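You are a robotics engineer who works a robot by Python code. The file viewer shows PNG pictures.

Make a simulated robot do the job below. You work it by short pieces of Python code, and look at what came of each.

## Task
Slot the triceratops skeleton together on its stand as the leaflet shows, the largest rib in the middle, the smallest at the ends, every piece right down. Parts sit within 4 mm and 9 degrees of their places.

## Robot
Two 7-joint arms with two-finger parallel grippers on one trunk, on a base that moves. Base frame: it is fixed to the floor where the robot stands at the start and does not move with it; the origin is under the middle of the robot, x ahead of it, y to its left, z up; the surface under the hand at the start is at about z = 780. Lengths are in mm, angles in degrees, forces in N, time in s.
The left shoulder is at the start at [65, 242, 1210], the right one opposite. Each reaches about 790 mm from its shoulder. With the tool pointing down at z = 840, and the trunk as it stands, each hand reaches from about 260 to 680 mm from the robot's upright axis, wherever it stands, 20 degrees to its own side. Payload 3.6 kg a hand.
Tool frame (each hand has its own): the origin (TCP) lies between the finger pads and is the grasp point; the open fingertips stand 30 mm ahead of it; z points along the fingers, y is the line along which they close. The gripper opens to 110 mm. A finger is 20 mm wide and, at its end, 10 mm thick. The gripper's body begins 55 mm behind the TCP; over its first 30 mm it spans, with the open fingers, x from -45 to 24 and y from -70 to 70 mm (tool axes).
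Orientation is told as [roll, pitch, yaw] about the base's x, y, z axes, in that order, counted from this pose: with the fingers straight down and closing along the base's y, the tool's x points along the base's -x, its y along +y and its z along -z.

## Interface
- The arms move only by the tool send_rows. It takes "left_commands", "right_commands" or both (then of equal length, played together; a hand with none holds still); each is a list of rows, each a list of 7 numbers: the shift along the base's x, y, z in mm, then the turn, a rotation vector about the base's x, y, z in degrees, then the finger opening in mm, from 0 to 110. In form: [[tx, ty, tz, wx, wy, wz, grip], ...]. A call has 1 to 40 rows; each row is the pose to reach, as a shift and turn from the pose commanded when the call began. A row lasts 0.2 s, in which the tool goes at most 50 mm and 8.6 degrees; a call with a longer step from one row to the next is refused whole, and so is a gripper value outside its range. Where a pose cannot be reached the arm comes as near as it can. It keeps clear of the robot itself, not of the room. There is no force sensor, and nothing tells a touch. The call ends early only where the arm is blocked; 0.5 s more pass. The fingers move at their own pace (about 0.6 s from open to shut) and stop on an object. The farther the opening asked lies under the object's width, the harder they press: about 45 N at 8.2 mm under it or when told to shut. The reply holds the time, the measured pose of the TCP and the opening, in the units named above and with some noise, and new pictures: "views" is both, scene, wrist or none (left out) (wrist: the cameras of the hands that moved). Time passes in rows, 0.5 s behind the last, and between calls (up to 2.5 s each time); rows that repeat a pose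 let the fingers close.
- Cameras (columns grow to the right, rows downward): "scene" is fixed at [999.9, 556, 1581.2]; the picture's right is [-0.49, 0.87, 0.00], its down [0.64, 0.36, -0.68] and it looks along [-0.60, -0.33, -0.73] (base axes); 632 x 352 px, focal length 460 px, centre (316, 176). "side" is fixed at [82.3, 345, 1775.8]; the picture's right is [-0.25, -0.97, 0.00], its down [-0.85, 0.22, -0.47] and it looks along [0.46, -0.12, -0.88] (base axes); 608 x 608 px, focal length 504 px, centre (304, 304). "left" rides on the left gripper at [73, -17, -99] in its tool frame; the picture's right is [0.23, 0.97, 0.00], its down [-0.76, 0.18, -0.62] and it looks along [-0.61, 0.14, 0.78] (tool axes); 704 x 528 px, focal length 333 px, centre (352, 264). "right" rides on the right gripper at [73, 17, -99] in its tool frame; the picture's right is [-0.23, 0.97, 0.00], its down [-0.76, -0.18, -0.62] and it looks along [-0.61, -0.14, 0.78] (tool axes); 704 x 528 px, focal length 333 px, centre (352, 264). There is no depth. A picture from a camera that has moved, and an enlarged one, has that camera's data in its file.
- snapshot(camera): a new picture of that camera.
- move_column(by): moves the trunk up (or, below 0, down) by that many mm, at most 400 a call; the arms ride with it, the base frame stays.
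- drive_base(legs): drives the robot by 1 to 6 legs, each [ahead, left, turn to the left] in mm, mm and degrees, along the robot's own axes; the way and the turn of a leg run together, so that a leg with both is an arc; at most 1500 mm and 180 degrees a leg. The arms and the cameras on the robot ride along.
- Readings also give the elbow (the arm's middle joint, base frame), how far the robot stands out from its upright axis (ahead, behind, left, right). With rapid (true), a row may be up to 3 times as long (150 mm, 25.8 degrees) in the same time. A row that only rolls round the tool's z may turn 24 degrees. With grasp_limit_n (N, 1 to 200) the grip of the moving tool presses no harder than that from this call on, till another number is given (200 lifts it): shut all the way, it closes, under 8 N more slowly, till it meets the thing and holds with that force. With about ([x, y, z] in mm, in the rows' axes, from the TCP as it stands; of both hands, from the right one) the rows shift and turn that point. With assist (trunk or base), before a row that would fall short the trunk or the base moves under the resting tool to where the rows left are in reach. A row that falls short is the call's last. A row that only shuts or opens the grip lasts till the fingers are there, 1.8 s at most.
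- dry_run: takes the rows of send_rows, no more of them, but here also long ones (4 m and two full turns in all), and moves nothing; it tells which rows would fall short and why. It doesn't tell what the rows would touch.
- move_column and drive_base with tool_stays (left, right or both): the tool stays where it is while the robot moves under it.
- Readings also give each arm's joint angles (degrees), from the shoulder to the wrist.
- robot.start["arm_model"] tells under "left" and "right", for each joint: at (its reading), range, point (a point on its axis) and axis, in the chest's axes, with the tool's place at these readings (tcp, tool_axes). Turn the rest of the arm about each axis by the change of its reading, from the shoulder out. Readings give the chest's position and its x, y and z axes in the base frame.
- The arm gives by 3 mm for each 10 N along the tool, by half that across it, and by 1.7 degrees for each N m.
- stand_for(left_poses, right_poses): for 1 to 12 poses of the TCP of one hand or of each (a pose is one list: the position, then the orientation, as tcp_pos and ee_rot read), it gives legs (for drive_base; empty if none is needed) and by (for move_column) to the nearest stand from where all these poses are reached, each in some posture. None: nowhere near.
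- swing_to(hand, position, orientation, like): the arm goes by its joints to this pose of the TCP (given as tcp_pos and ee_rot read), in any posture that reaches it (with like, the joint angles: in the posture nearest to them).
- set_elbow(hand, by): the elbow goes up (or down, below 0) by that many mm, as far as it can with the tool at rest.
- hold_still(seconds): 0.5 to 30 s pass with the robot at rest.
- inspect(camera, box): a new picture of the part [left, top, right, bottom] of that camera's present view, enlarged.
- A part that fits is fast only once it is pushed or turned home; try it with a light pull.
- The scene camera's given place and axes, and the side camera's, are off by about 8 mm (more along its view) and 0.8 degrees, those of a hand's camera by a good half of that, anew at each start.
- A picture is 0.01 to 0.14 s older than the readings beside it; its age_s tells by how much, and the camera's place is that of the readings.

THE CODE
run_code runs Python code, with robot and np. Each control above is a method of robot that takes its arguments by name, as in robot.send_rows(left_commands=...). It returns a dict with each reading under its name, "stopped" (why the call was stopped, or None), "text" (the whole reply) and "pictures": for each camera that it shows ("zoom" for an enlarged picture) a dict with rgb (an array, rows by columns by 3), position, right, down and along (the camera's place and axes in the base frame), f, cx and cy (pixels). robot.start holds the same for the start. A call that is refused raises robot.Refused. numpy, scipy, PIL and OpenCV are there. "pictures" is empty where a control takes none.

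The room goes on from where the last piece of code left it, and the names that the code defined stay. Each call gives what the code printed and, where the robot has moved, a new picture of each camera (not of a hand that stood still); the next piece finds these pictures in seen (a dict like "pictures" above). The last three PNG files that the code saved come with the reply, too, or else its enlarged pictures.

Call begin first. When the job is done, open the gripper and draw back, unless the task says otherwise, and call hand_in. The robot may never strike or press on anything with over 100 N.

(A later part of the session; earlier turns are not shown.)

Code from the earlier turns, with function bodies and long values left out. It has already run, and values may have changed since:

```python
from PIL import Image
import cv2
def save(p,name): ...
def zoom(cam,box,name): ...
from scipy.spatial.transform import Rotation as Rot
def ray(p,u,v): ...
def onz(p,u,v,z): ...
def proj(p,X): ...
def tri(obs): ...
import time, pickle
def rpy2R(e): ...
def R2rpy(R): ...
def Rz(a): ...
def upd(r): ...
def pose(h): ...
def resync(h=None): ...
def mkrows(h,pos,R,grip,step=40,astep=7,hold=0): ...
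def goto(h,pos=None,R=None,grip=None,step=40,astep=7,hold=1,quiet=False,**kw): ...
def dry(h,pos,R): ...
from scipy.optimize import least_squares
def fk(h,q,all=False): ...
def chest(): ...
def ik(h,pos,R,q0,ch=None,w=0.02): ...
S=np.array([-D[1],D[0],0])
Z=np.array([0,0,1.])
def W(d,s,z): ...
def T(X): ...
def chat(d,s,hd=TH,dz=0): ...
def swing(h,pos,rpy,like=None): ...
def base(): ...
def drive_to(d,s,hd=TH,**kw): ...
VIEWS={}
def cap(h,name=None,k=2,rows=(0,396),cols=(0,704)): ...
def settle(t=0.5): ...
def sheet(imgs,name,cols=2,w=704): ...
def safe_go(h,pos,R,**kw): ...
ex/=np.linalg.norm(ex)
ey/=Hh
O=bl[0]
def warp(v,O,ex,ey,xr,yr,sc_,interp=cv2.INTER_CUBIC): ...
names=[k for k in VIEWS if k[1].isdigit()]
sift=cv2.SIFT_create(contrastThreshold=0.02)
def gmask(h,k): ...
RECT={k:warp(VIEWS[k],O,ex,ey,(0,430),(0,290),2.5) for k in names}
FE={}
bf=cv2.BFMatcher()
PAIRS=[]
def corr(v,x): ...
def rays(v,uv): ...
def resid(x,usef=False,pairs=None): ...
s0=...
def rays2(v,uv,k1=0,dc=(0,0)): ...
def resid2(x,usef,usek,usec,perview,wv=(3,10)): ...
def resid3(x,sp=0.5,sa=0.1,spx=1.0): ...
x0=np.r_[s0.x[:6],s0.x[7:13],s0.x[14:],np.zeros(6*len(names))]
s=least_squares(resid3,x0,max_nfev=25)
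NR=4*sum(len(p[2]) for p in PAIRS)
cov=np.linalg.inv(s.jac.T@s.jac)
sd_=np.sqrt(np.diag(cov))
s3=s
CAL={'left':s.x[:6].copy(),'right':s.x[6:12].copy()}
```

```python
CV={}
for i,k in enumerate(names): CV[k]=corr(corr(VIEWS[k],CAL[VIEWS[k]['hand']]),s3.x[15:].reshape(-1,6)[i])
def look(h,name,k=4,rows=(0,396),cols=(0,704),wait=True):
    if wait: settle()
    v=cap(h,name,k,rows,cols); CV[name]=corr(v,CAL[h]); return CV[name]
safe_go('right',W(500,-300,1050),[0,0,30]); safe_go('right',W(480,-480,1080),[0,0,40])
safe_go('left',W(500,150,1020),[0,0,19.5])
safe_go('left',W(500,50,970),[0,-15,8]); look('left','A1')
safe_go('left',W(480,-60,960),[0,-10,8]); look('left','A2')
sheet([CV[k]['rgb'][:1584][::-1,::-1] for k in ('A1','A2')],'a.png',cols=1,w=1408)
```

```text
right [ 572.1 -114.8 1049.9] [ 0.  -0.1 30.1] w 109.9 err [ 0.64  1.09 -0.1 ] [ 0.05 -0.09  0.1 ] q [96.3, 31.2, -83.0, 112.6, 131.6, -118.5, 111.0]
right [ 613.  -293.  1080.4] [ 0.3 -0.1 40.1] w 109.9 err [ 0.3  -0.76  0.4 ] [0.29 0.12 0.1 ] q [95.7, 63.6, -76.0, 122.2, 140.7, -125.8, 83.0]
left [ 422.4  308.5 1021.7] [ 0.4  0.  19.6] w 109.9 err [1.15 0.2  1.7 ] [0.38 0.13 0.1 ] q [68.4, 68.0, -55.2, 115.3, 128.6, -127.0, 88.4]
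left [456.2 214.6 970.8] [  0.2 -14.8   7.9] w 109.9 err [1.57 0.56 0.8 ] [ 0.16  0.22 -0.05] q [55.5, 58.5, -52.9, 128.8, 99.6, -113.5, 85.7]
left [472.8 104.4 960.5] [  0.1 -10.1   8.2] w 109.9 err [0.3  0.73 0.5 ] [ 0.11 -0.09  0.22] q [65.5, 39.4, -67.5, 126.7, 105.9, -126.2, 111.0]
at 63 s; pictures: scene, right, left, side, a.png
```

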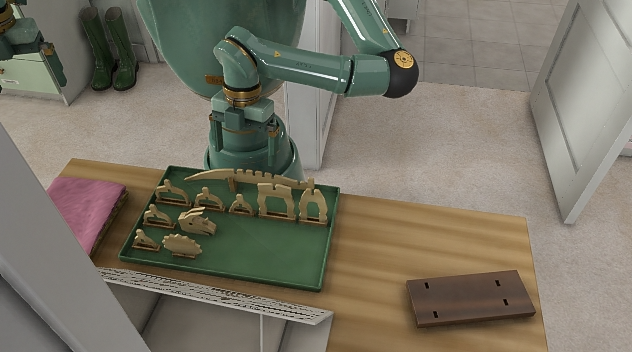

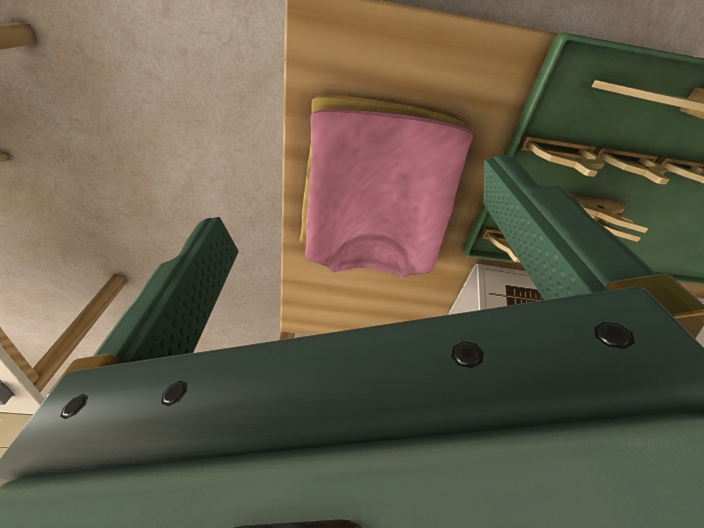

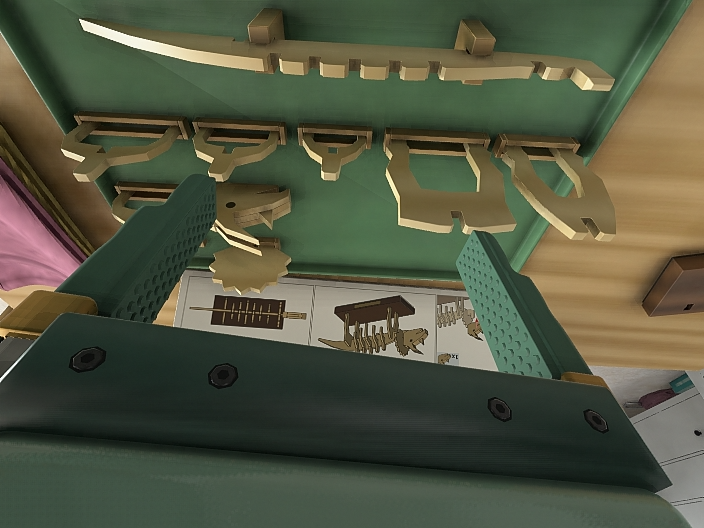

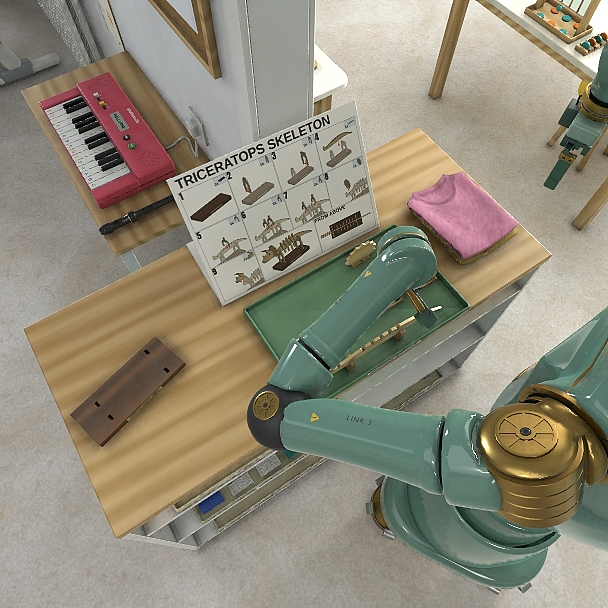

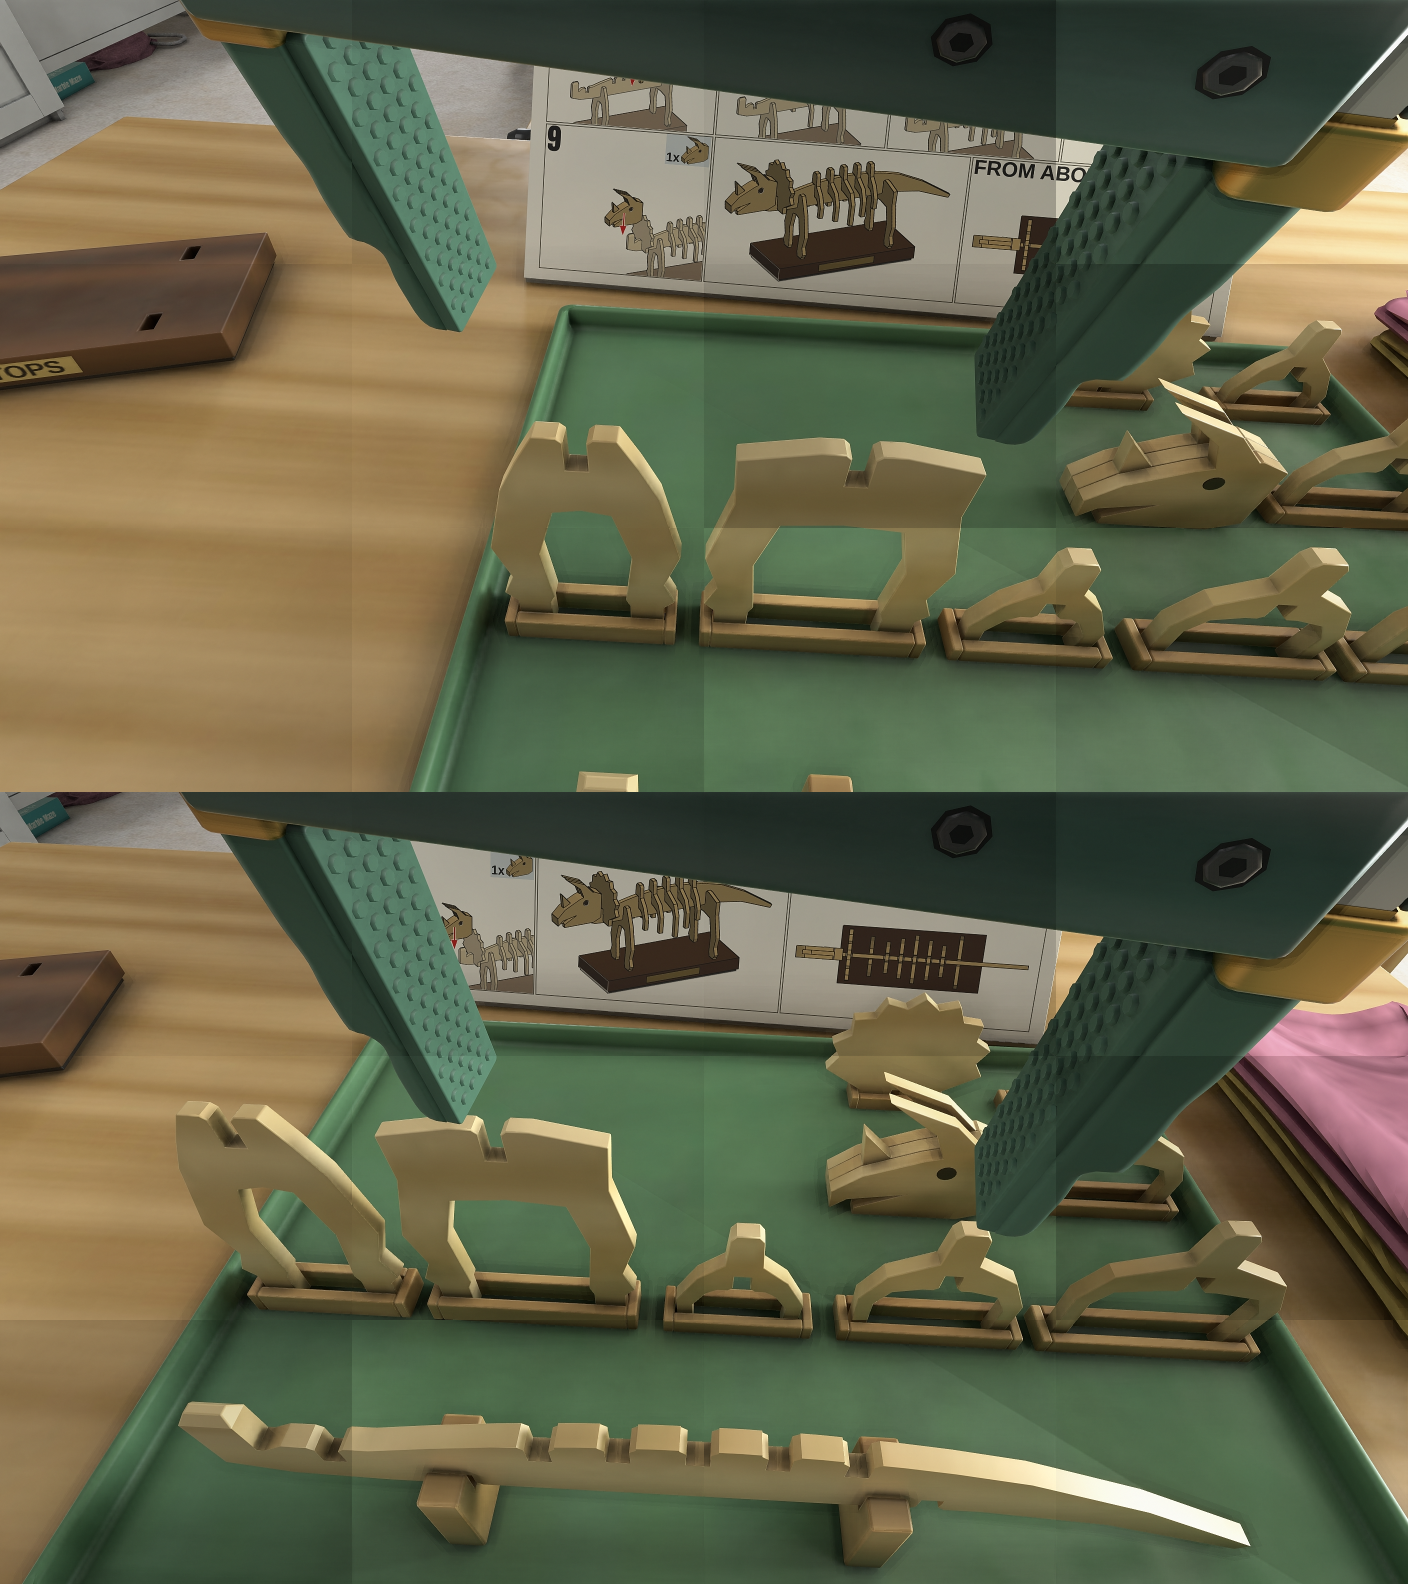

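```python
def sh(k,x,y): return (CV[k],2816-2*x,1584-2*y)
for n,a,b in [('FL',(530,437),(176,323)),('FR',(620,441),(262,327)),('HL',(735,459),(376,343)),('HR',(985,475),(611,355)),('S1L',(1070,563),(730,448)),('S1R',(1101,565),(765,449)),('M1L',(1318,563),(957,445)),('M1R',(1349,565),(992,447)),('hold',(514,637),(258,517)),('hold',(1105,668),(812,546))]:
    X,e=tri([sh('A1',*a),sh('A2',*b)]); print(n,T(X),np.round(e,2))
def grid(img,xr,yr,sc_,step=10,lab=True,col=(0,255,255)):
    img=np.ascontiguousarray(img.copy()); ov=img.copy()
    for x in np.arange(np.ceil(xr[0]/step)*step,xr[1],step):
        px=int(round((x-xr[0])*sc_-.5)); cv2.line(ov,(px,0),(px,img.shape[0]),col,1)
    for y in np.arange(np.ceil(yr[0]/step)*step,yr[1],step):
        py=int(round((yr[1]-y)*sc_-.5)); cv2.line(ov,(0,py),(img.shape[1],py),col,1)
    img=cv2.addWeighted(img,0.7,ov,0.3,0)
    if lab:
        for x in np.arange(np.ceil(xr[0]/step)*step,xr[1],step): cv2.putText(img,'%g'%x,(int((x-xr[0])*sc_)+2,12),cv2.FONT_HERSHEY_SIMPLEX,0.38,(255,255,255),1,cv2.LINE_AA)
        for y in np.arange(np.ceil(yr[0]/step)*step,yr[1],step): cv2.putText(img,'%g'%y,(2,int((yr[1]-y)*sc_)-2),cv2.FONT_HERSHEY_SIMPLEX,0.38,(255,255,255),1,cv2.LINE_AA)
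    return img
def rect(k,O,ex,ey,xr,yr,sc_=8,step=10):
    v=CV[k] if isinstance(k,str) else k
    img=grid(warp(v,np.array(O,float),np.array(ex,float),np.array(ey,float),xr,yr,sc_)[0],xr,yr,sc_,step)
    if isinstance(k,str): cv2.putText(img,k,(40,30),cv2.FONT_HERSHEY_SIMPLEX,0.6,(255,255,0),1,cv2.LINE_AA)
    return img
def tile(imgs,name,cols=1):
    hh=max(i.shape[0] for i in imgs); w=max(i.shape[1] for i in imgs); rows=(len(imgs)+cols-1)//cols
    o=np.zeros(((hh+4)*rows,(w+4)*cols,3),np.uint8)
    for n,i in enumerate(imgs): o[n//cols*(hh+4):n//cols*(hh+4)+i.shape[0],n%cols*(w+4):n%cols*(w+4)+i.shape[1]]=i
    Image.fromarray(o).save(name)
```

```text
FL [516.93  96.61 894.06] [0.22 0.22]
FR [517.43  72.2  893.4 ] [0.28 0.28]
HL [516.95  40.21 888.71] [0.13 0.13]
HR [515.58 -29.54 888.96] [0.13 0.13]
S1L [512.13 -67.13 849.85] [0.82 0.82]
S1R [514.03 -79.05 846.7 ] [0.56 0.56]
M1L [ 510.98 -139.49  858.33] [0.61 0.61]
M1R [ 512.59 -152.15  855.45] [0.52 0.52]
hold [509.73 111.52 791.28] [0.07 0.07]
hold [ 509.06 -102.76  787.44] [0.04 0.04]
at 63 s; pictures: none, as the robot has not moved
```

```python
ims=[rect(k,W(516.7,0,0),-S,Z,(-120,40),(780,905),8) for k in ('A1','A2')]
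tile(ims,'a.png',1)
```

```text
at 63 s; pictures: none, as the robot has not moved
```

View /workdir/runs/start0/a.png

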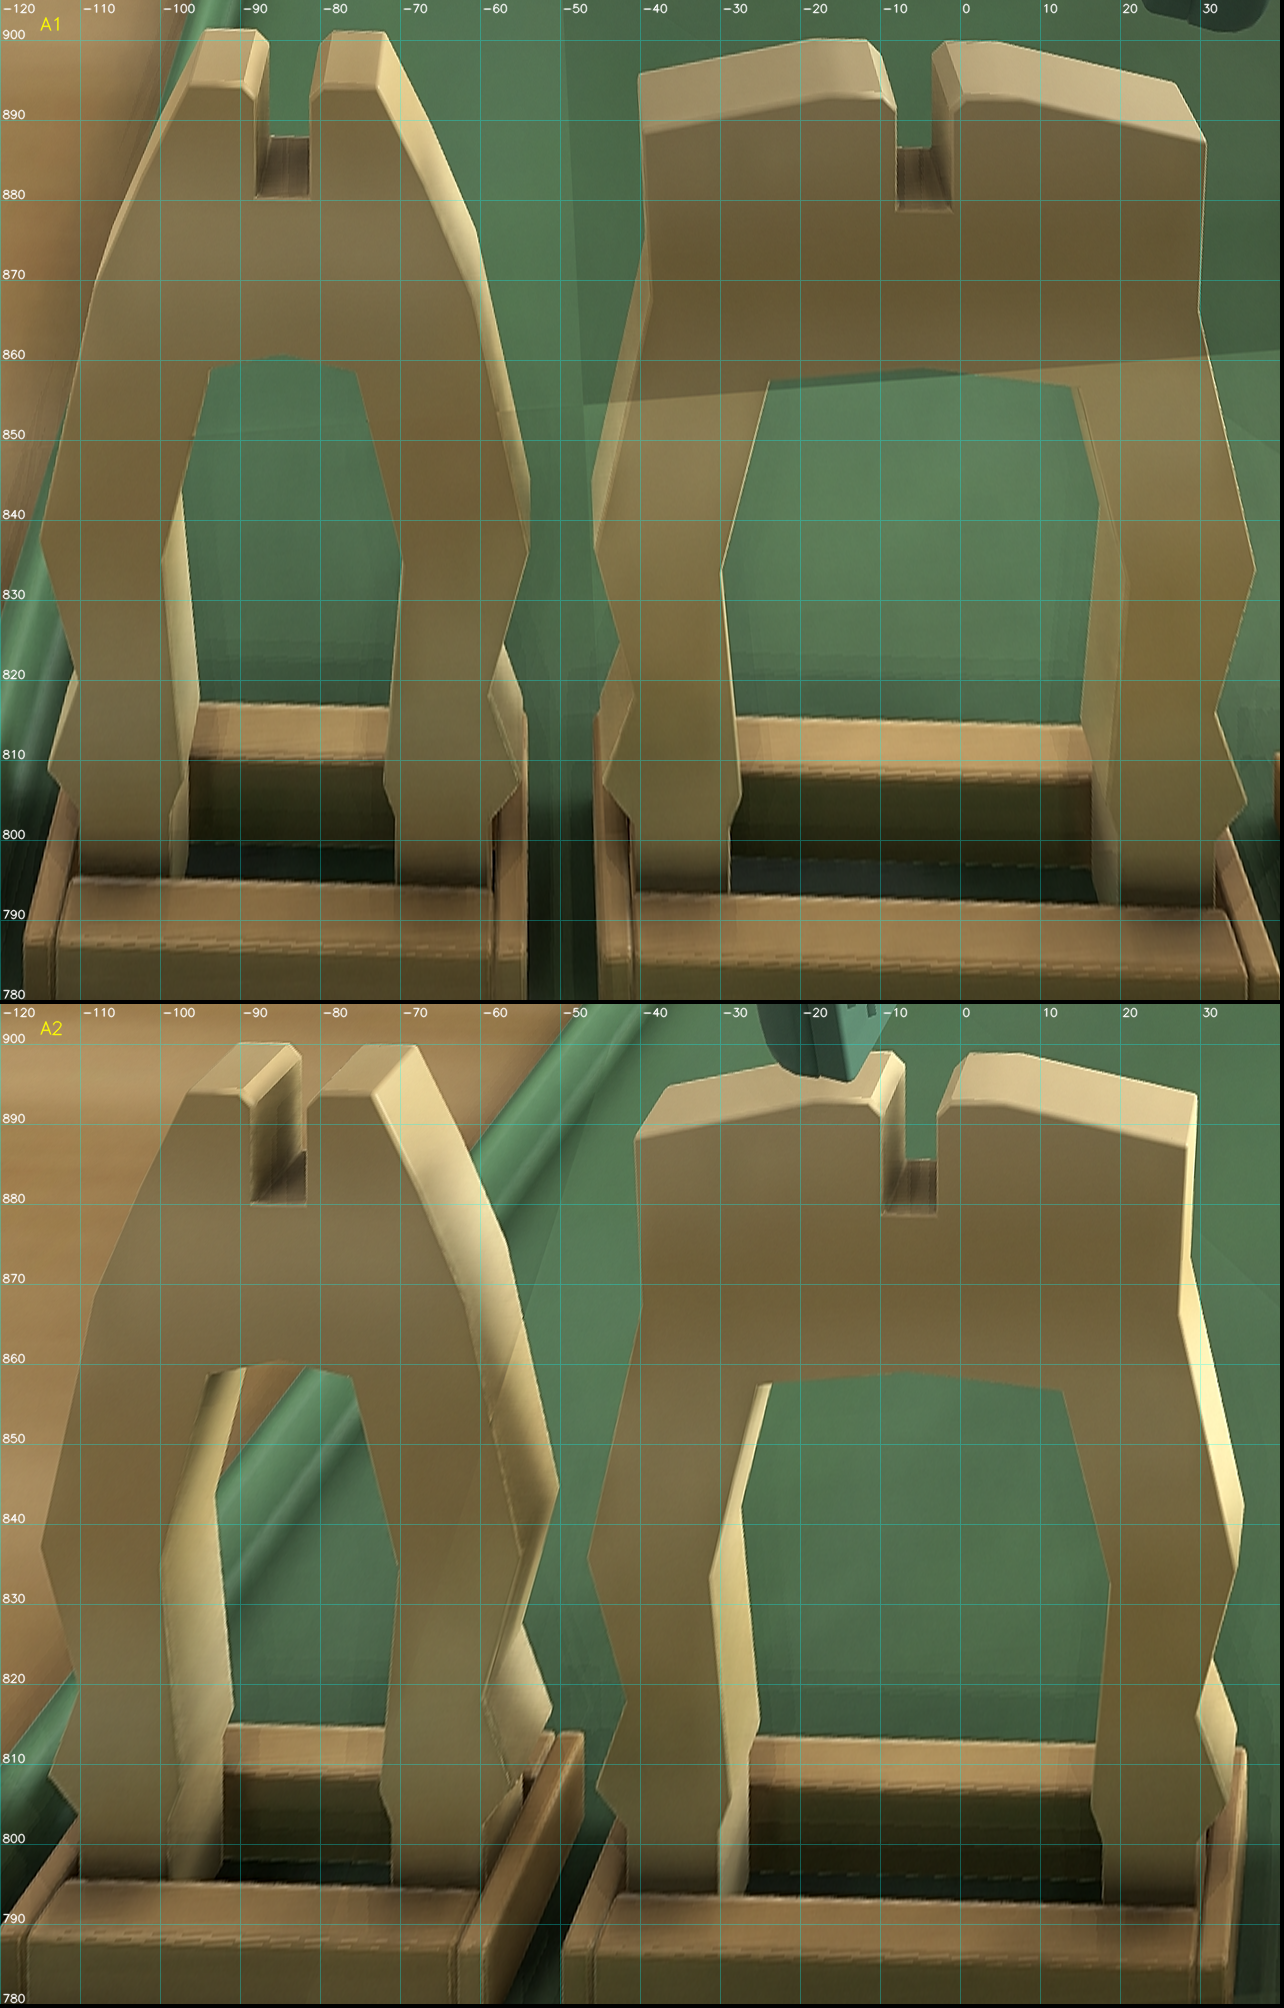

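```python
from scipy.ndimage import map_coordinates, gaussian_filter1d
def sym(h):
    h=np.array(h,float); m=h[::-1]*[-1,1]
    if abs(h[-1,0])<1e-9: m=m[1:]
    if abs(h[0,0])<1e-9: m=m[:-1]
    return np.r_[h,m]
class Prism:
    # frame: x along plate, y normal, z up
    def __init__(s,poly,t,p,R,y0=0.):
        s.poly=np.array(poly,float); s.t=t; s.p=np.array(p,float); s.R=np.array(R,float); s.y0=y0; s._m=None
    def moved(s,p,R): 
        o=Prism(s.poly,s.t,p,R,s.y0); o._m=s._m; return o
    def w(s,X): return np.array(X,float)@s.R.T+s.p
    def l(s,X): return (np.array(X,float)-s.p)@s.R
    def inside(s,xz):
        if s._m is None:
            lo=s.poly.min(0)-1; sz=((s.poly.max(0)+1-lo)*10).astype(int); m=np.zeros((sz[1],sz[0]),np.uint8)
            cv2.fillPoly(m,[np.round((s.poly-lo)*10).astype(np.int32)],1); s._m=(lo,cv2.erode(m,np.ones((5,5),np.uint8)))
        lo,m=s._m; ij=np.round((xz-lo)*10).astype(int)
        ok=(ij[...,0]>=0)&(ij[...,1]>=0)&(ij[...,0]<m.shape[1])&(ij[...,1]<m.shape[0])
        return ok&(m[np.clip(ij[...,1],0,m.shape[0]-1),np.clip(ij[...,0],0,m.shape[1]-1)]>0)
    def blocks(s,X,c):
        a=s.l(X); d=s.l(c)-a; d[np.abs(d)<1e-6]=1e-6
        lo=np.array([s.poly[:,0].min(),s.y0-s.t/2+.15,s.poly[:,1].min()]); hi=np.array([s.poly[:,0].max(),s.y0+s.t/2-.15,s.poly[:,1].max()])
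        t1=(lo-a)/d; t2=(hi-a)/d; t0=np.maximum(np.minimum(t1,t2).max(1),0); te=np.minimum(np.maximum(t1,t2).min(1),1)
        tt=t0[:,None]+(te-t0)[:,None]*np.linspace(0,1,30)
        P=a[:,None,:]+tt[...,None]*d[:,None,:]
        return (te>t0)&s.inside(P[...,[0,2]]).any(1)
    def verts(s):
        n=len(s.poly); return np.r_[np.c_[s.poly[:,0],np.full(n,s.y0-s.t/2),s.poly[:,1]],np.c_[s.poly[:,0],np.full(n,s.y0+s.t/2),s.poly[:,1]]]
    def samples(s,c,sp=1.0,sil=False):
        n=len(s.poly); cl=s.l(c); e=np.roll(s.poly,-1,0)-s.poly
        sg=np.sign(np.sum(s.poly[:,0]*np.roll(s.poly[:,1],-1)-s.poly[:,1]*np.roll(s.poly[:,0],-1)))
        nr=sg*np.c_[e[:,1],-e[:,0]]; nr/=np.linalg.norm(nr,axis=1)[:,None]+1e-9
        sv=((cl[[0,2]]-s.poly)*nr).sum(1)>0; fv=[cl[1]<s.y0-s.t/2,cl[1]>s.y0+s.t/2]; V=s.verts(); out=[]
        E=[]
        for i in range(n):
            for f in (0,1):
                if (sv[i]!=fv[f]) or (not sil and sv[i] and fv[f]): E.append((i+f*n,(i+1)%n+f*n))
            if (sv[i]!=sv[i-1]) or (not sil and sv[i] and sv[i-1] and nr[i]@nr[i-1]<0.8): E.append((i,i+n))
        for a,b in E:
            Ln=np.linalg.norm(V[a]-V[b])
            if Ln<1.2: continue
            m=max(1,int((Ln-1.2)/sp)); 
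            for u in (0.6+(np.arange(m)+.5)/m*(Ln-1.2))/Ln: out.append((a,b,u))
        return np.array(out)
def fingers(tcp,w,grow=1.0):
    p,R=tcp; o=[]
    for sg in (-1,1):
        o.append(Prism([(-10-grow,30+grow),(10+grow,30+grow),(12+grow,-55),(-12-grow,-55)],11+2*grow,p,R,sg*(w/2+5.5)))
        o.append(Prism([(-10-grow,8),(10+grow,8),(12+grow,-55),(-12-grow,-55)],17+2*grow,p,R,sg*(w/2+8.5)))
    o.append(Prism([(-45,-53),(26,-53),(26,-120),(-45,-120)],150,p,R))
    return o
def visible(pr,v,occ=(),keep=None,sp=1.0,sil=False):
    sm=pr.samples(v['position'],sp,sil); V=pr.verts(); a=sm[:,0].astype(int); b=sm[:,1].astype(int); u=sm[:,2:3]
    Xl=V[a]*(1-u)+V[b]*u; X=pr.w(Xl); ok=~pr.blocks(X,v['position'])
    oc=list(occ)+(fingers(v['tcp'],v['width']) if 'tcp' in v else [])+list(v.get('occ',[]))
    for o in oc: ok&=~o.blocks(X,v['position'])
    if keep is not None: ok&=keep(Xl,X)
    uv=proj(v,X); H,Wd=v['rgb'].shape[:2]
    ok&=((X-v['position'])@v['along']>10)&(uv[:,0]>8)&(uv[:,1]>8)&(uv[:,0]<Wd-8)&(uv[:,1]<H-8)
    if ok.any():
        ij=uv[ok].astype(int); o2=ok.copy(); o2[ok]=v['rgb'][ij[:,1],ij[:,0]].sum(1)>0; ok=o2
    return a[ok],b[ok],u[ok]
def findedges(pr,v,rng,occ=(),keep=None,sil=False,thr=3.0):
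    a,b,u=visible(pr,v,occ,keep,1.0,sil)
    if len(a)==0: return None
    V=pr.w(pr.verts()); X=V[a]*(1-u)+V[b]*u; uv=proj(v,X); tn=proj(v,X+(V[b]-V[a])*1e-3)-uv; tn/=np.linalg.norm(tn,axis=1)[:,None]; nn=np.c_[-tn[:,1],tn[:,0]]
    ppm=v['f']/((X-v['position'])@v['along']); Rr_=int(np.ceil(rng*ppm.max()))+4; ss=np.arange(-Rr_,Rr_+.1,.5)
    prof=0
    for dt in (-1.5,0,1.5):
        P=uv[:,None,:]+dt*tn[:,None,:]+ss[None,:,None]*nn[:,None,:]-.5
        prof=prof+np.stack([map_coordinates(v['rgb'][...,c],[P[...,1],P[...,0]],order=1,output=np.float32,mode='nearest') for c in range(3)],-1)/3
    g=np.linalg.norm(gaussian_filter1d(prof,2.0,axis=1,order=1),axis=2)*2
    pk=np.zeros_like(g,bool); pk[:,1:-1]=(g[:,1:-1]>=g[:,:-2])&(g[:,1:-1]>g[:,2:])
    dist=np.abs(ss)[None,:]/ppm[:,None]
    scv=np.sqrt(g)*np.exp(-.5*(dist/(0.7*rng))**2)*pk*(dist<=rng)*(g>thr); j=np.clip(scv.argmax(1),1,len(ss)-2); i=np.arange(len(j)); ok=scv[i,j]>0
    den=g[i,j-1]-2*g[i,j]+g[i,j+1]; off=ss[j]+.5*np.where(den<0,.5*(g[i,j-1]-g[i,j+1])/np.minimum(den,-1e-9),0)
    return dict(v=v,a=a[ok],b=b[ok],u=u[ok],pt=(uv+off[:,None]*nn)[ok],nn=nn[ok],ppm=ppm[ok],n0=len(a))
def fit(make,x0,sig,views,rngs=(2.5,1.5,0.8,0.5),occ=(),keep=None,sil=False,pv=0.0,verbose=True):
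    # make(x) -> Prism or list of Prisms; pv: sigma of per-view camera shift
    x0=np.array(x0,float); sig=np.array(sig,float)*np.ones(len(x0)); nv=len(views); views=[CV[k] if isinstance(k,str) else k for k in views]
    def ml(x):
        m=make(x); return m if isinstance(m,list) else [m]
    def vw(z,i):
        if not pv: return views[i]
        o=dict(views[i]); o['position']=views[i]['position']+z[len(x0)+3*i:len(x0)+3*i+3]; return o
    z=np.r_[x0,np.zeros(3*nv if pv else 0)]
    for rng in rngs:
        ms=ml(z[:len(x0)]); obs=[]
        for i in range(nv):
            for j,m in enumerate(ms):
                e=findedges(m,vw(z,i),rng,list(occ)+[o for o in ms if o is not m],keep,sil)
                if e is not None and len(e['a']): obs.append((i,j,e))
        fs=max(0.12,rng/5)
        def raw(z):
            ms=ml(z[:len(x0)]); Vs=[m.w(m.verts()) for m in ms]; out=[]
            for i,j,e in obs:
                V=Vs[j]; X=V[e['a']]*(1-e['u'])+V[e['b']]*e['u']; out.append(((proj(vw(z,i),X)-e['pt'])*e['nn']).sum(1)/e['ppm'])
            return out
        def f(z):
            r=np.concatenate(raw(z)); r=np.sign(r)*np.sqrt(np.log1p((r/fs)**2))*fs/0.5
            return np.r_[r,(z[:len(x0)]-x0)/sig,z[len(x0):]/(pv or 1)]
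        sl=least_squares(f,z,max_nfev=12,x_scale=1.0,diff_step=None); z=sl.x
    rr=raw(z); r=np.concatenate(rr)
    sdv=np.sqrt(np.diag(np.linalg.inv(sl.jac.T@sl.jac)))[:len(x0)]
    if verbose: print('fit n',[ '%d/%d'%((np.abs(a)<0.3).sum(),o[2]['n0']) for a,o in zip(rr,obs)],'med',round(float(np.median(np.abs(r))),3), ('pv '+str(z[len(x0):].reshape(-1,3).round(1).tolist())) if pv else '')
    return z[:len(x0)],sdv
def overlay(v,prs,center=None,half=70,size=700,occ=(),keep=None,up=Z,cols=((255,0,0),(0,255,255),(255,0,255),(255,255,0),(0,128,255))):
    # upright virtual view towards centre, with the models' visible edges as dots
    v=CV[v] if isinstance(v,str) else v
    prs=prs if isinstance(prs,list) else [prs]
    if center is None: center=prs[0].w(prs[0].verts().mean(0))
    center=np.array(center,float); a=center-v['position']; dist=np.linalg.norm(a); a/=dist
    r=np.cross(a,up); r/=np.linalg.norm(r); u=np.cross(r,a); hx,hy=(half,half) if np.isscalar(half) else half; s_=size/(2*hx)
    img=np.ascontiguousarray(warp(v,center,r,u,(-hx,hx),(-hy,hy),s_)[0])
    vv=dict(position=v['position'],along=a,right=r,down=-u,f=dist*s_,cx=hx*s_,cy=hy*s_)
    for k,pr in enumerate(prs):
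        aa,bb,uu=visible(pr,v,list(occ)+[o for o in prs if o is not pr],keep,max(0.5,7/s_)); V=pr.w(pr.verts())
        if len(aa)==0: continue
        for q in proj(vv,V[aa]*(1-uu)+V[bb]*uu): cv2.circle(img,(int((q[0]-.5)*16),int((q[1]-.5)*16)),16,cols[k%len(cols)],-1,cv2.LINE_AA,4)
    return img
def plateR(yaw,lean=0,roll=0):
    # yaw: heading of the plate's normal (local y); local x = to the right when looking along the normal
    return Rz(yaw-90)@Rot.from_euler('xy',[-lean,roll],degrees=True).as_matrix()
def mkposed(poly,t,x): return Prism(poly,t,W(*x[:3]),plateR(*x[3:6]))
HF=np.array([(0,-14),(3.5,-14),(3.5,-1.5),(5,0),(12,0),(23.5,-26),(30.5,-57.5),(26,-75.5),(29.4,-86),(26.2,-91),(26.2,-110),(14.2,-110),(14.2,-91),(12.7,-86.5),(15,-59.5),(9.2,-35.5),(0,-33.8)])
HH=np.array([(0,-14),(3.5,-14),(3.5,-1.5),(5,0),(12,0),(35,-5),(34,-26),(41,-57.5),(36.3,-75.5),(40,-86.5),(36.3,-91),(36.3,-110),(24.3,-110),(24.3,-91),(22.8,-86.5),(25.3,-59.5),(19.3,-35.5),(0,-33.8)])
keepz=lambda Xl,X: X[:,2]>799
vs=['A1','A2','L0','L1','L2','L3','L5','L6']
def fitshape(H,t,xp,vs,keep,occ=(),ssig=0.7,fixz=3,rngs=(1.2,0.8,0.5),pv=0.4,psig=(5,5,5,3,3,1)):
    free=np.ones(H.shape,bool); free[np.abs(H[:,0])<1e-9,0]=False; free[fixz,1]=False
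    def mk(x):
        h=H.copy(); h[free]=x[7:]; return mkposed(sym(h),x[6],x)
    x,sd_=fit(mk,np.r_[xp,t,H[free]],np.r_[psig,0.7,np.full(free.sum(),ssig)],vs,rngs,occ,keep,pv=pv)
    h=H.copy(); h[free]=x[7:]; return x[:6],x[6],h
t0=time.time()
xF,sdv=fit(lambda x:mkposed(sym(HF),6,x),[520,85,894,18,0,0],[5,5,5,3,3,1],vs,keep=keepz,pv=0.4); print(xF,sdv)
xF,tF,HF2=fitshape(HF,6,xF,vs,keepz); print(xF,tF,HF2.tolist() and HF2.round(1).tolist())
xH,sdv=fit(lambda x:mkposed(sym(HH),6,x),[519,5,892,18,0,0],[5,5,5,3,3,1],vs,keep=keepz,pv=0.4); print(xH,sdv)
xH,tH,HH2=fitshape(HH,6,xH,vs,keepz); print(xH,tH,HH2.round(1).tolist(),time.time()-t0)
pF=mkposed(sym(HF2),tF,xF); pH=mkposed(sym(HH2),tH,xH)
tile([overlay(k,[pF,pH],W(520,45,845),(90,60),750,keep=keepz) for k in ('A1','A2','L3','L1')],'a.png',2)
_=robot.snapshot(camera='scene')
```

```text
fit n ['471/559', '469/533', '429/529', '448/492', '409/530', '409/492', '480/531', '327/391'] med 0.113 pv [[0.3, 1.0, -0.2], [0.5, 0.2, 0.6], [-0.0, -0.3, -0.3], [0.0, -0.1, -0.3], [-0.3, -0.4, -0.1], [-0.3, -0.5, 0.2], [-0.1, 0.1, -0.0], [-0.1, 0.1, 0.2]]
[520.72  85.58 893.91  18.87   0.07   0.01] [0.17 0.16 0.22 0.06 0.04 0.05]
fit n ['542/558', '506/535', '453/545', '494/523', '455/529', '444/492', '498/533', '341/396'] med 0.076 pv [[0.2, 0.9, 0.1], [0.4, -0.2, 0.6], [-0.1, -0.2, -0.1], [-0.1, -0.2, -0.1], [-0.2, -0.0, -0.2], [-0.1, -0.2, -0.1], [-0.1, -0.1, -0.1], [-0.1, 0.0, -0.1]]
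[520.95  85.74 893.18  18.57   0.1   -0.05] 5.8701215973353404 [[0.0, -13.7], [3.3, -13.7], [3.3, -1.6], [5.1, 0.0], [12.0, 0.2], [23.7, -25.1], [30.9, -57.8], [25.8, -75.6], [29.9, -86.5], [26.3, -91.0], [26.2, -110.0], [14.2, -110.0], [14.2, -91.2], [12.7, -87.0], [15.2, -59.6], [9.1, -35.5], [0.0, -33.5]]
fit n ['571/602', '564/577', '472/580', '507/580', '400/471', '517/577', '504/524', '571/612'] med 0.081 pv [[0.1, 1.4, -0.1], [0.3, -0.7, 0.6], [-0.2, -0.0, 0.0], [-0.1, -0.1, -0.3], [-0.0, 0.1, 0.1], [0.2, 0.4, -0.1], [-0.2, -0.4, -0.1], [-0.1, -0.6, -0.1]]
[520.19   5.73 892.57  18.68   0.12  -0.04] [0.15 0.15 0.18 0.03 0.03 0.04]
fit n ['583/604', '567/578', '496/585', '534/586', '419/468', '537/575', '508/523', '591/615'] med 0.055 pv [[0.1, 1.1, 0.2], [0.4, -0.4, 0.7], [-0.1, -0.1, -0.2], [0.0, -0.1, -0.3], [-0.2, -0.1, -0.1], [-0.2, -0.1, -0.0], [-0.1, -0.1, -0.2], [-0.1, -0.1, -0.1]]
[519.85   5.72 893.23  18.72   0.08   0.01] 5.839733572701482 [[0.0, -13.6], [3.4, -13.9], [3.3, -1.5], [5.1, 0.0], [12.0, 0.0], [34.9, -4.9], [33.8, -25.8], [40.9, -57.8], [35.8, -75.6], [40.0, -86.9], [35.9, -91.1], [36.2, -110.0], [24.3, -110.0], [24.0, -91.2], [22.6, -87.1], [25.2, -59.6], [19.0, -35.5], [0.0, -33.5]] 10.387366533279419
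at 63 s; pictures: a.png
```

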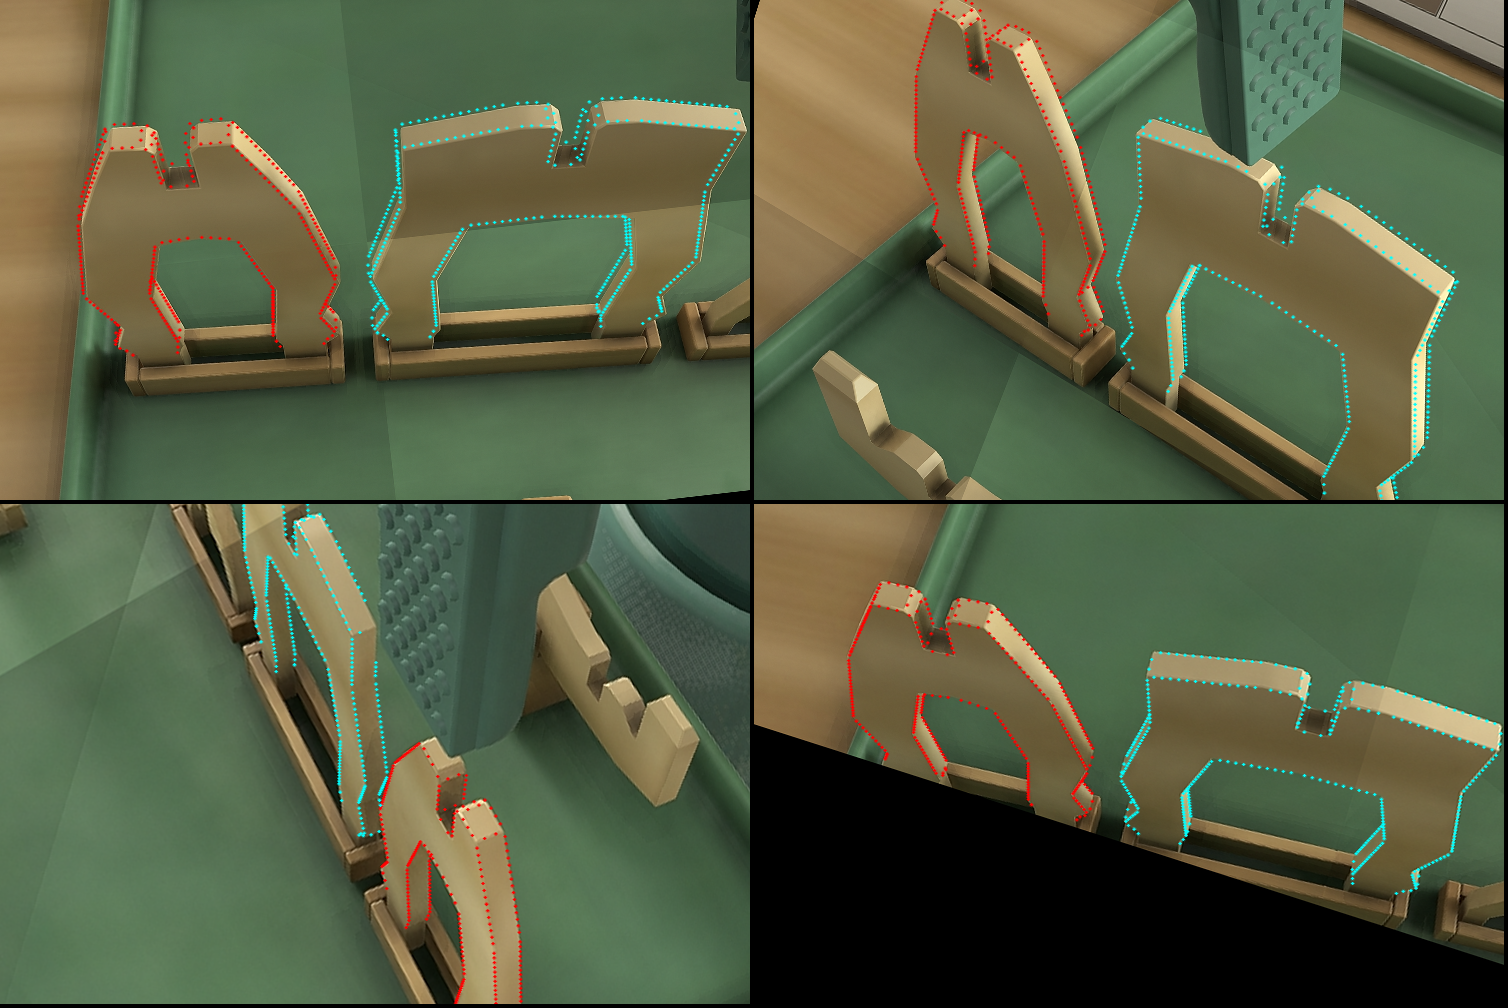

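```python
safe_go('left',W(500,100,1020),[0,0,10])
safe_go('right',W(500,-300,1000),[0,-10,35])
safe_go('right',W(520,-200,915),[0,-25,32]); look('right','B1')
safe_go('right',W(580,-200,925),[0,-25,32]); look('right','B2')
sheet([CV[k]['rgb'][:1584][::-1,::-1] for k in ('B1','B2')],'a.png',cols=1,w=1408)
```

```text
left [ 438.6  261.7 1020.4] [ 0.1 -0.1 10. ] w 109.9 err [0.66 0.53 0.4 ] [ 0.12 -0.08  0.  ] q [72.1, 61.9, -59.1, 118.2, 129.8, -129.0, 89.0]
right [ 571.2 -113.4 1000.1] [ -0.1 -10.1  34.9] w 109.9 err [-0.26  2.49  0.1 ] [-0.02 -0.14 -0.12] q [85.3, 33.6, -80.6, 120.6, 111.4, -115.1, 107.7]
right [557.3 -14.2 915. ] [  0.2 -24.9  31.9] w 109.9 err [0.37 0.75 0.  ] [ 0.1   0.18 -0.02] q [71.5, 17.1, -86.4, 110.4, 75.9, -108.6, 113.2]
right [615.2   5.1 924.8] [  0.2 -24.9  31.9] w 109.9 err [ 1.71  0.02 -0.2 ] [ 0.1   0.18 -0.02] q [73.4, 15.8, -82.4, 99.0, 76.2, -102.2, 100.4]
at 69 s; pictures: scene, right, left, side, a.png
```

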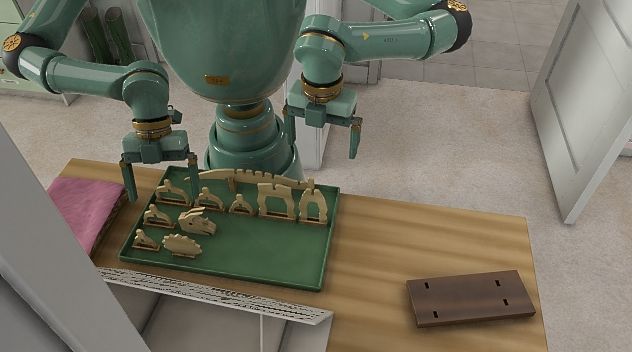

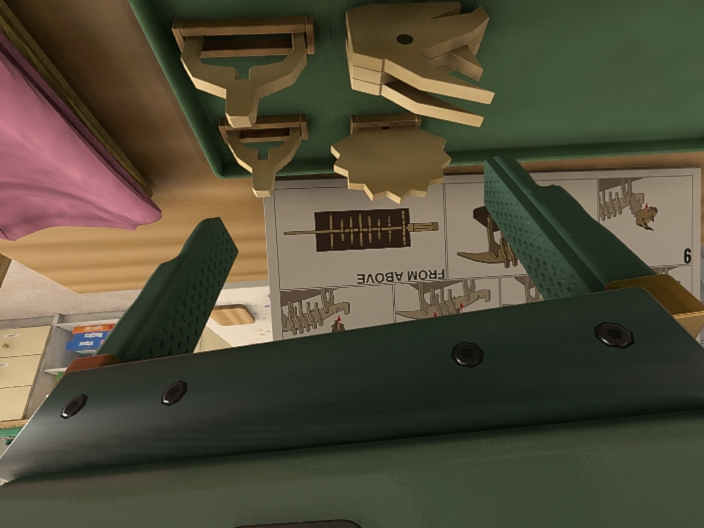

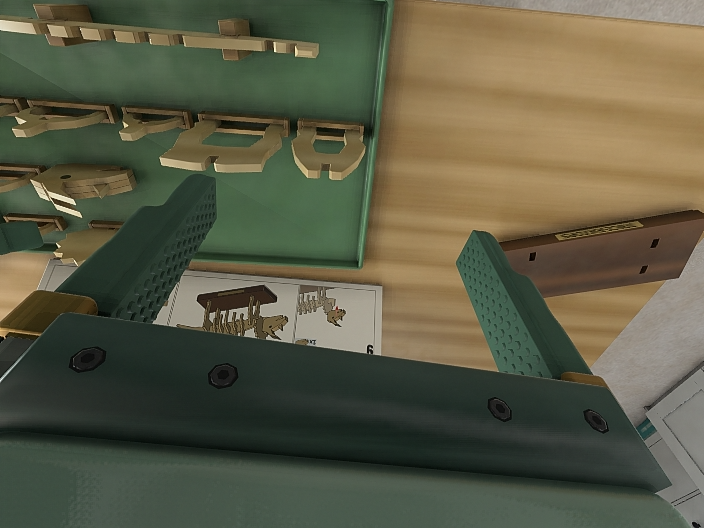

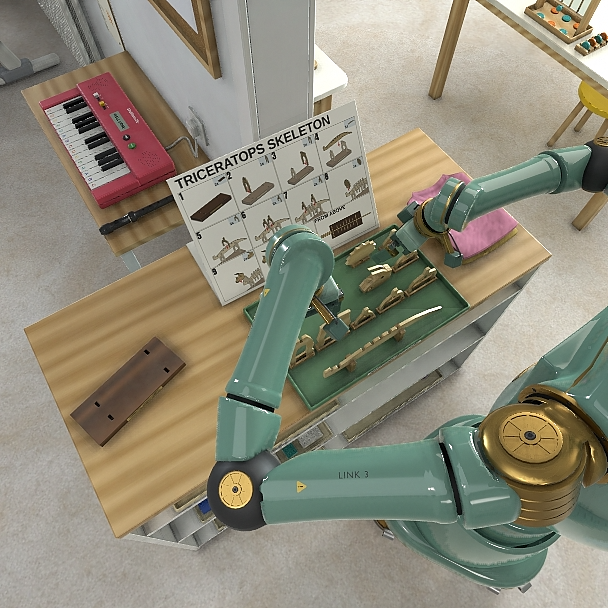

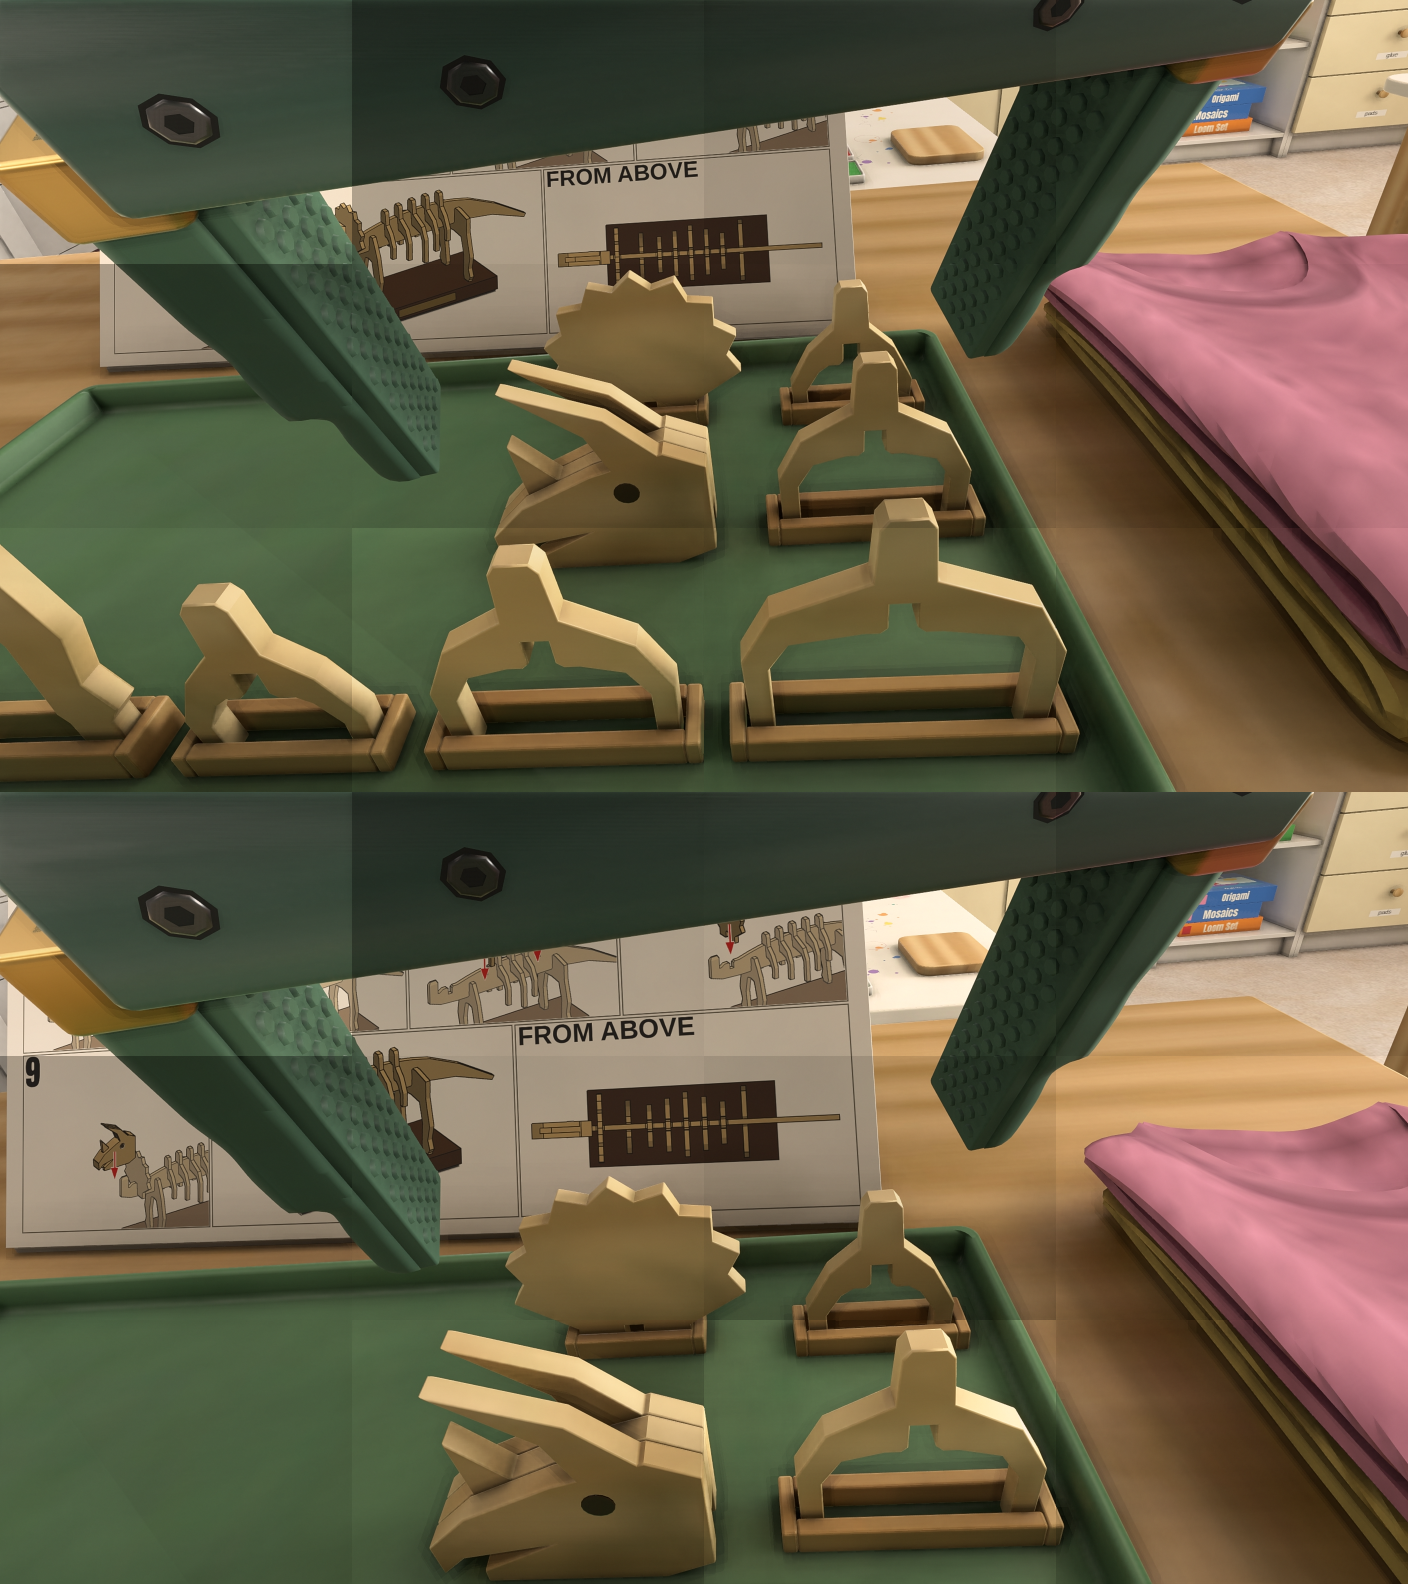

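```python
for n,a,b in [('M2',(862,362),(905,548)),('S2',(838,287),(866,406)),('frill',(631,277),(610,393)),('eye',(626,493),(598,713)),('horn',(496,395),(419,605)),('horn2',(508,371),(440,558))]:
    X,e=tri([sh('B1',*a),sh('B2',*b)]); print(n,T(X),np.round(e,2))
NY=18.7; Nn=Rz(NY)[:,0]; Ex=-Rz(NY)[:,1]; OT=W(519.85,5.72,0)
tile([rect('B1',OT-3*Nn,Ex,Z,(45,190),(780,860),8),rect('B1',OT-3*Nn,Ex,Z,(185,300),(780,870),8)],'a.png',1)
_=robot.snapshot(camera='scene')
```

```text
M2 [ 586.67 -239.2   848.86] [0.15 0.15]
S2 [ 646.92 -242.25  841.72] [0.1 0.1]
frill [ 649.15 -161.    852.29] [0.25 0.25]
eye [ 570.89 -162.95  816.72] [0.06 0.06]
horn [ 572.26 -130.21  857.12] [0.37 0.37]
horn2 [ 584.92 -130.07  856.48] [0.42 0.42]
at 69 s; pictures: a.png
```

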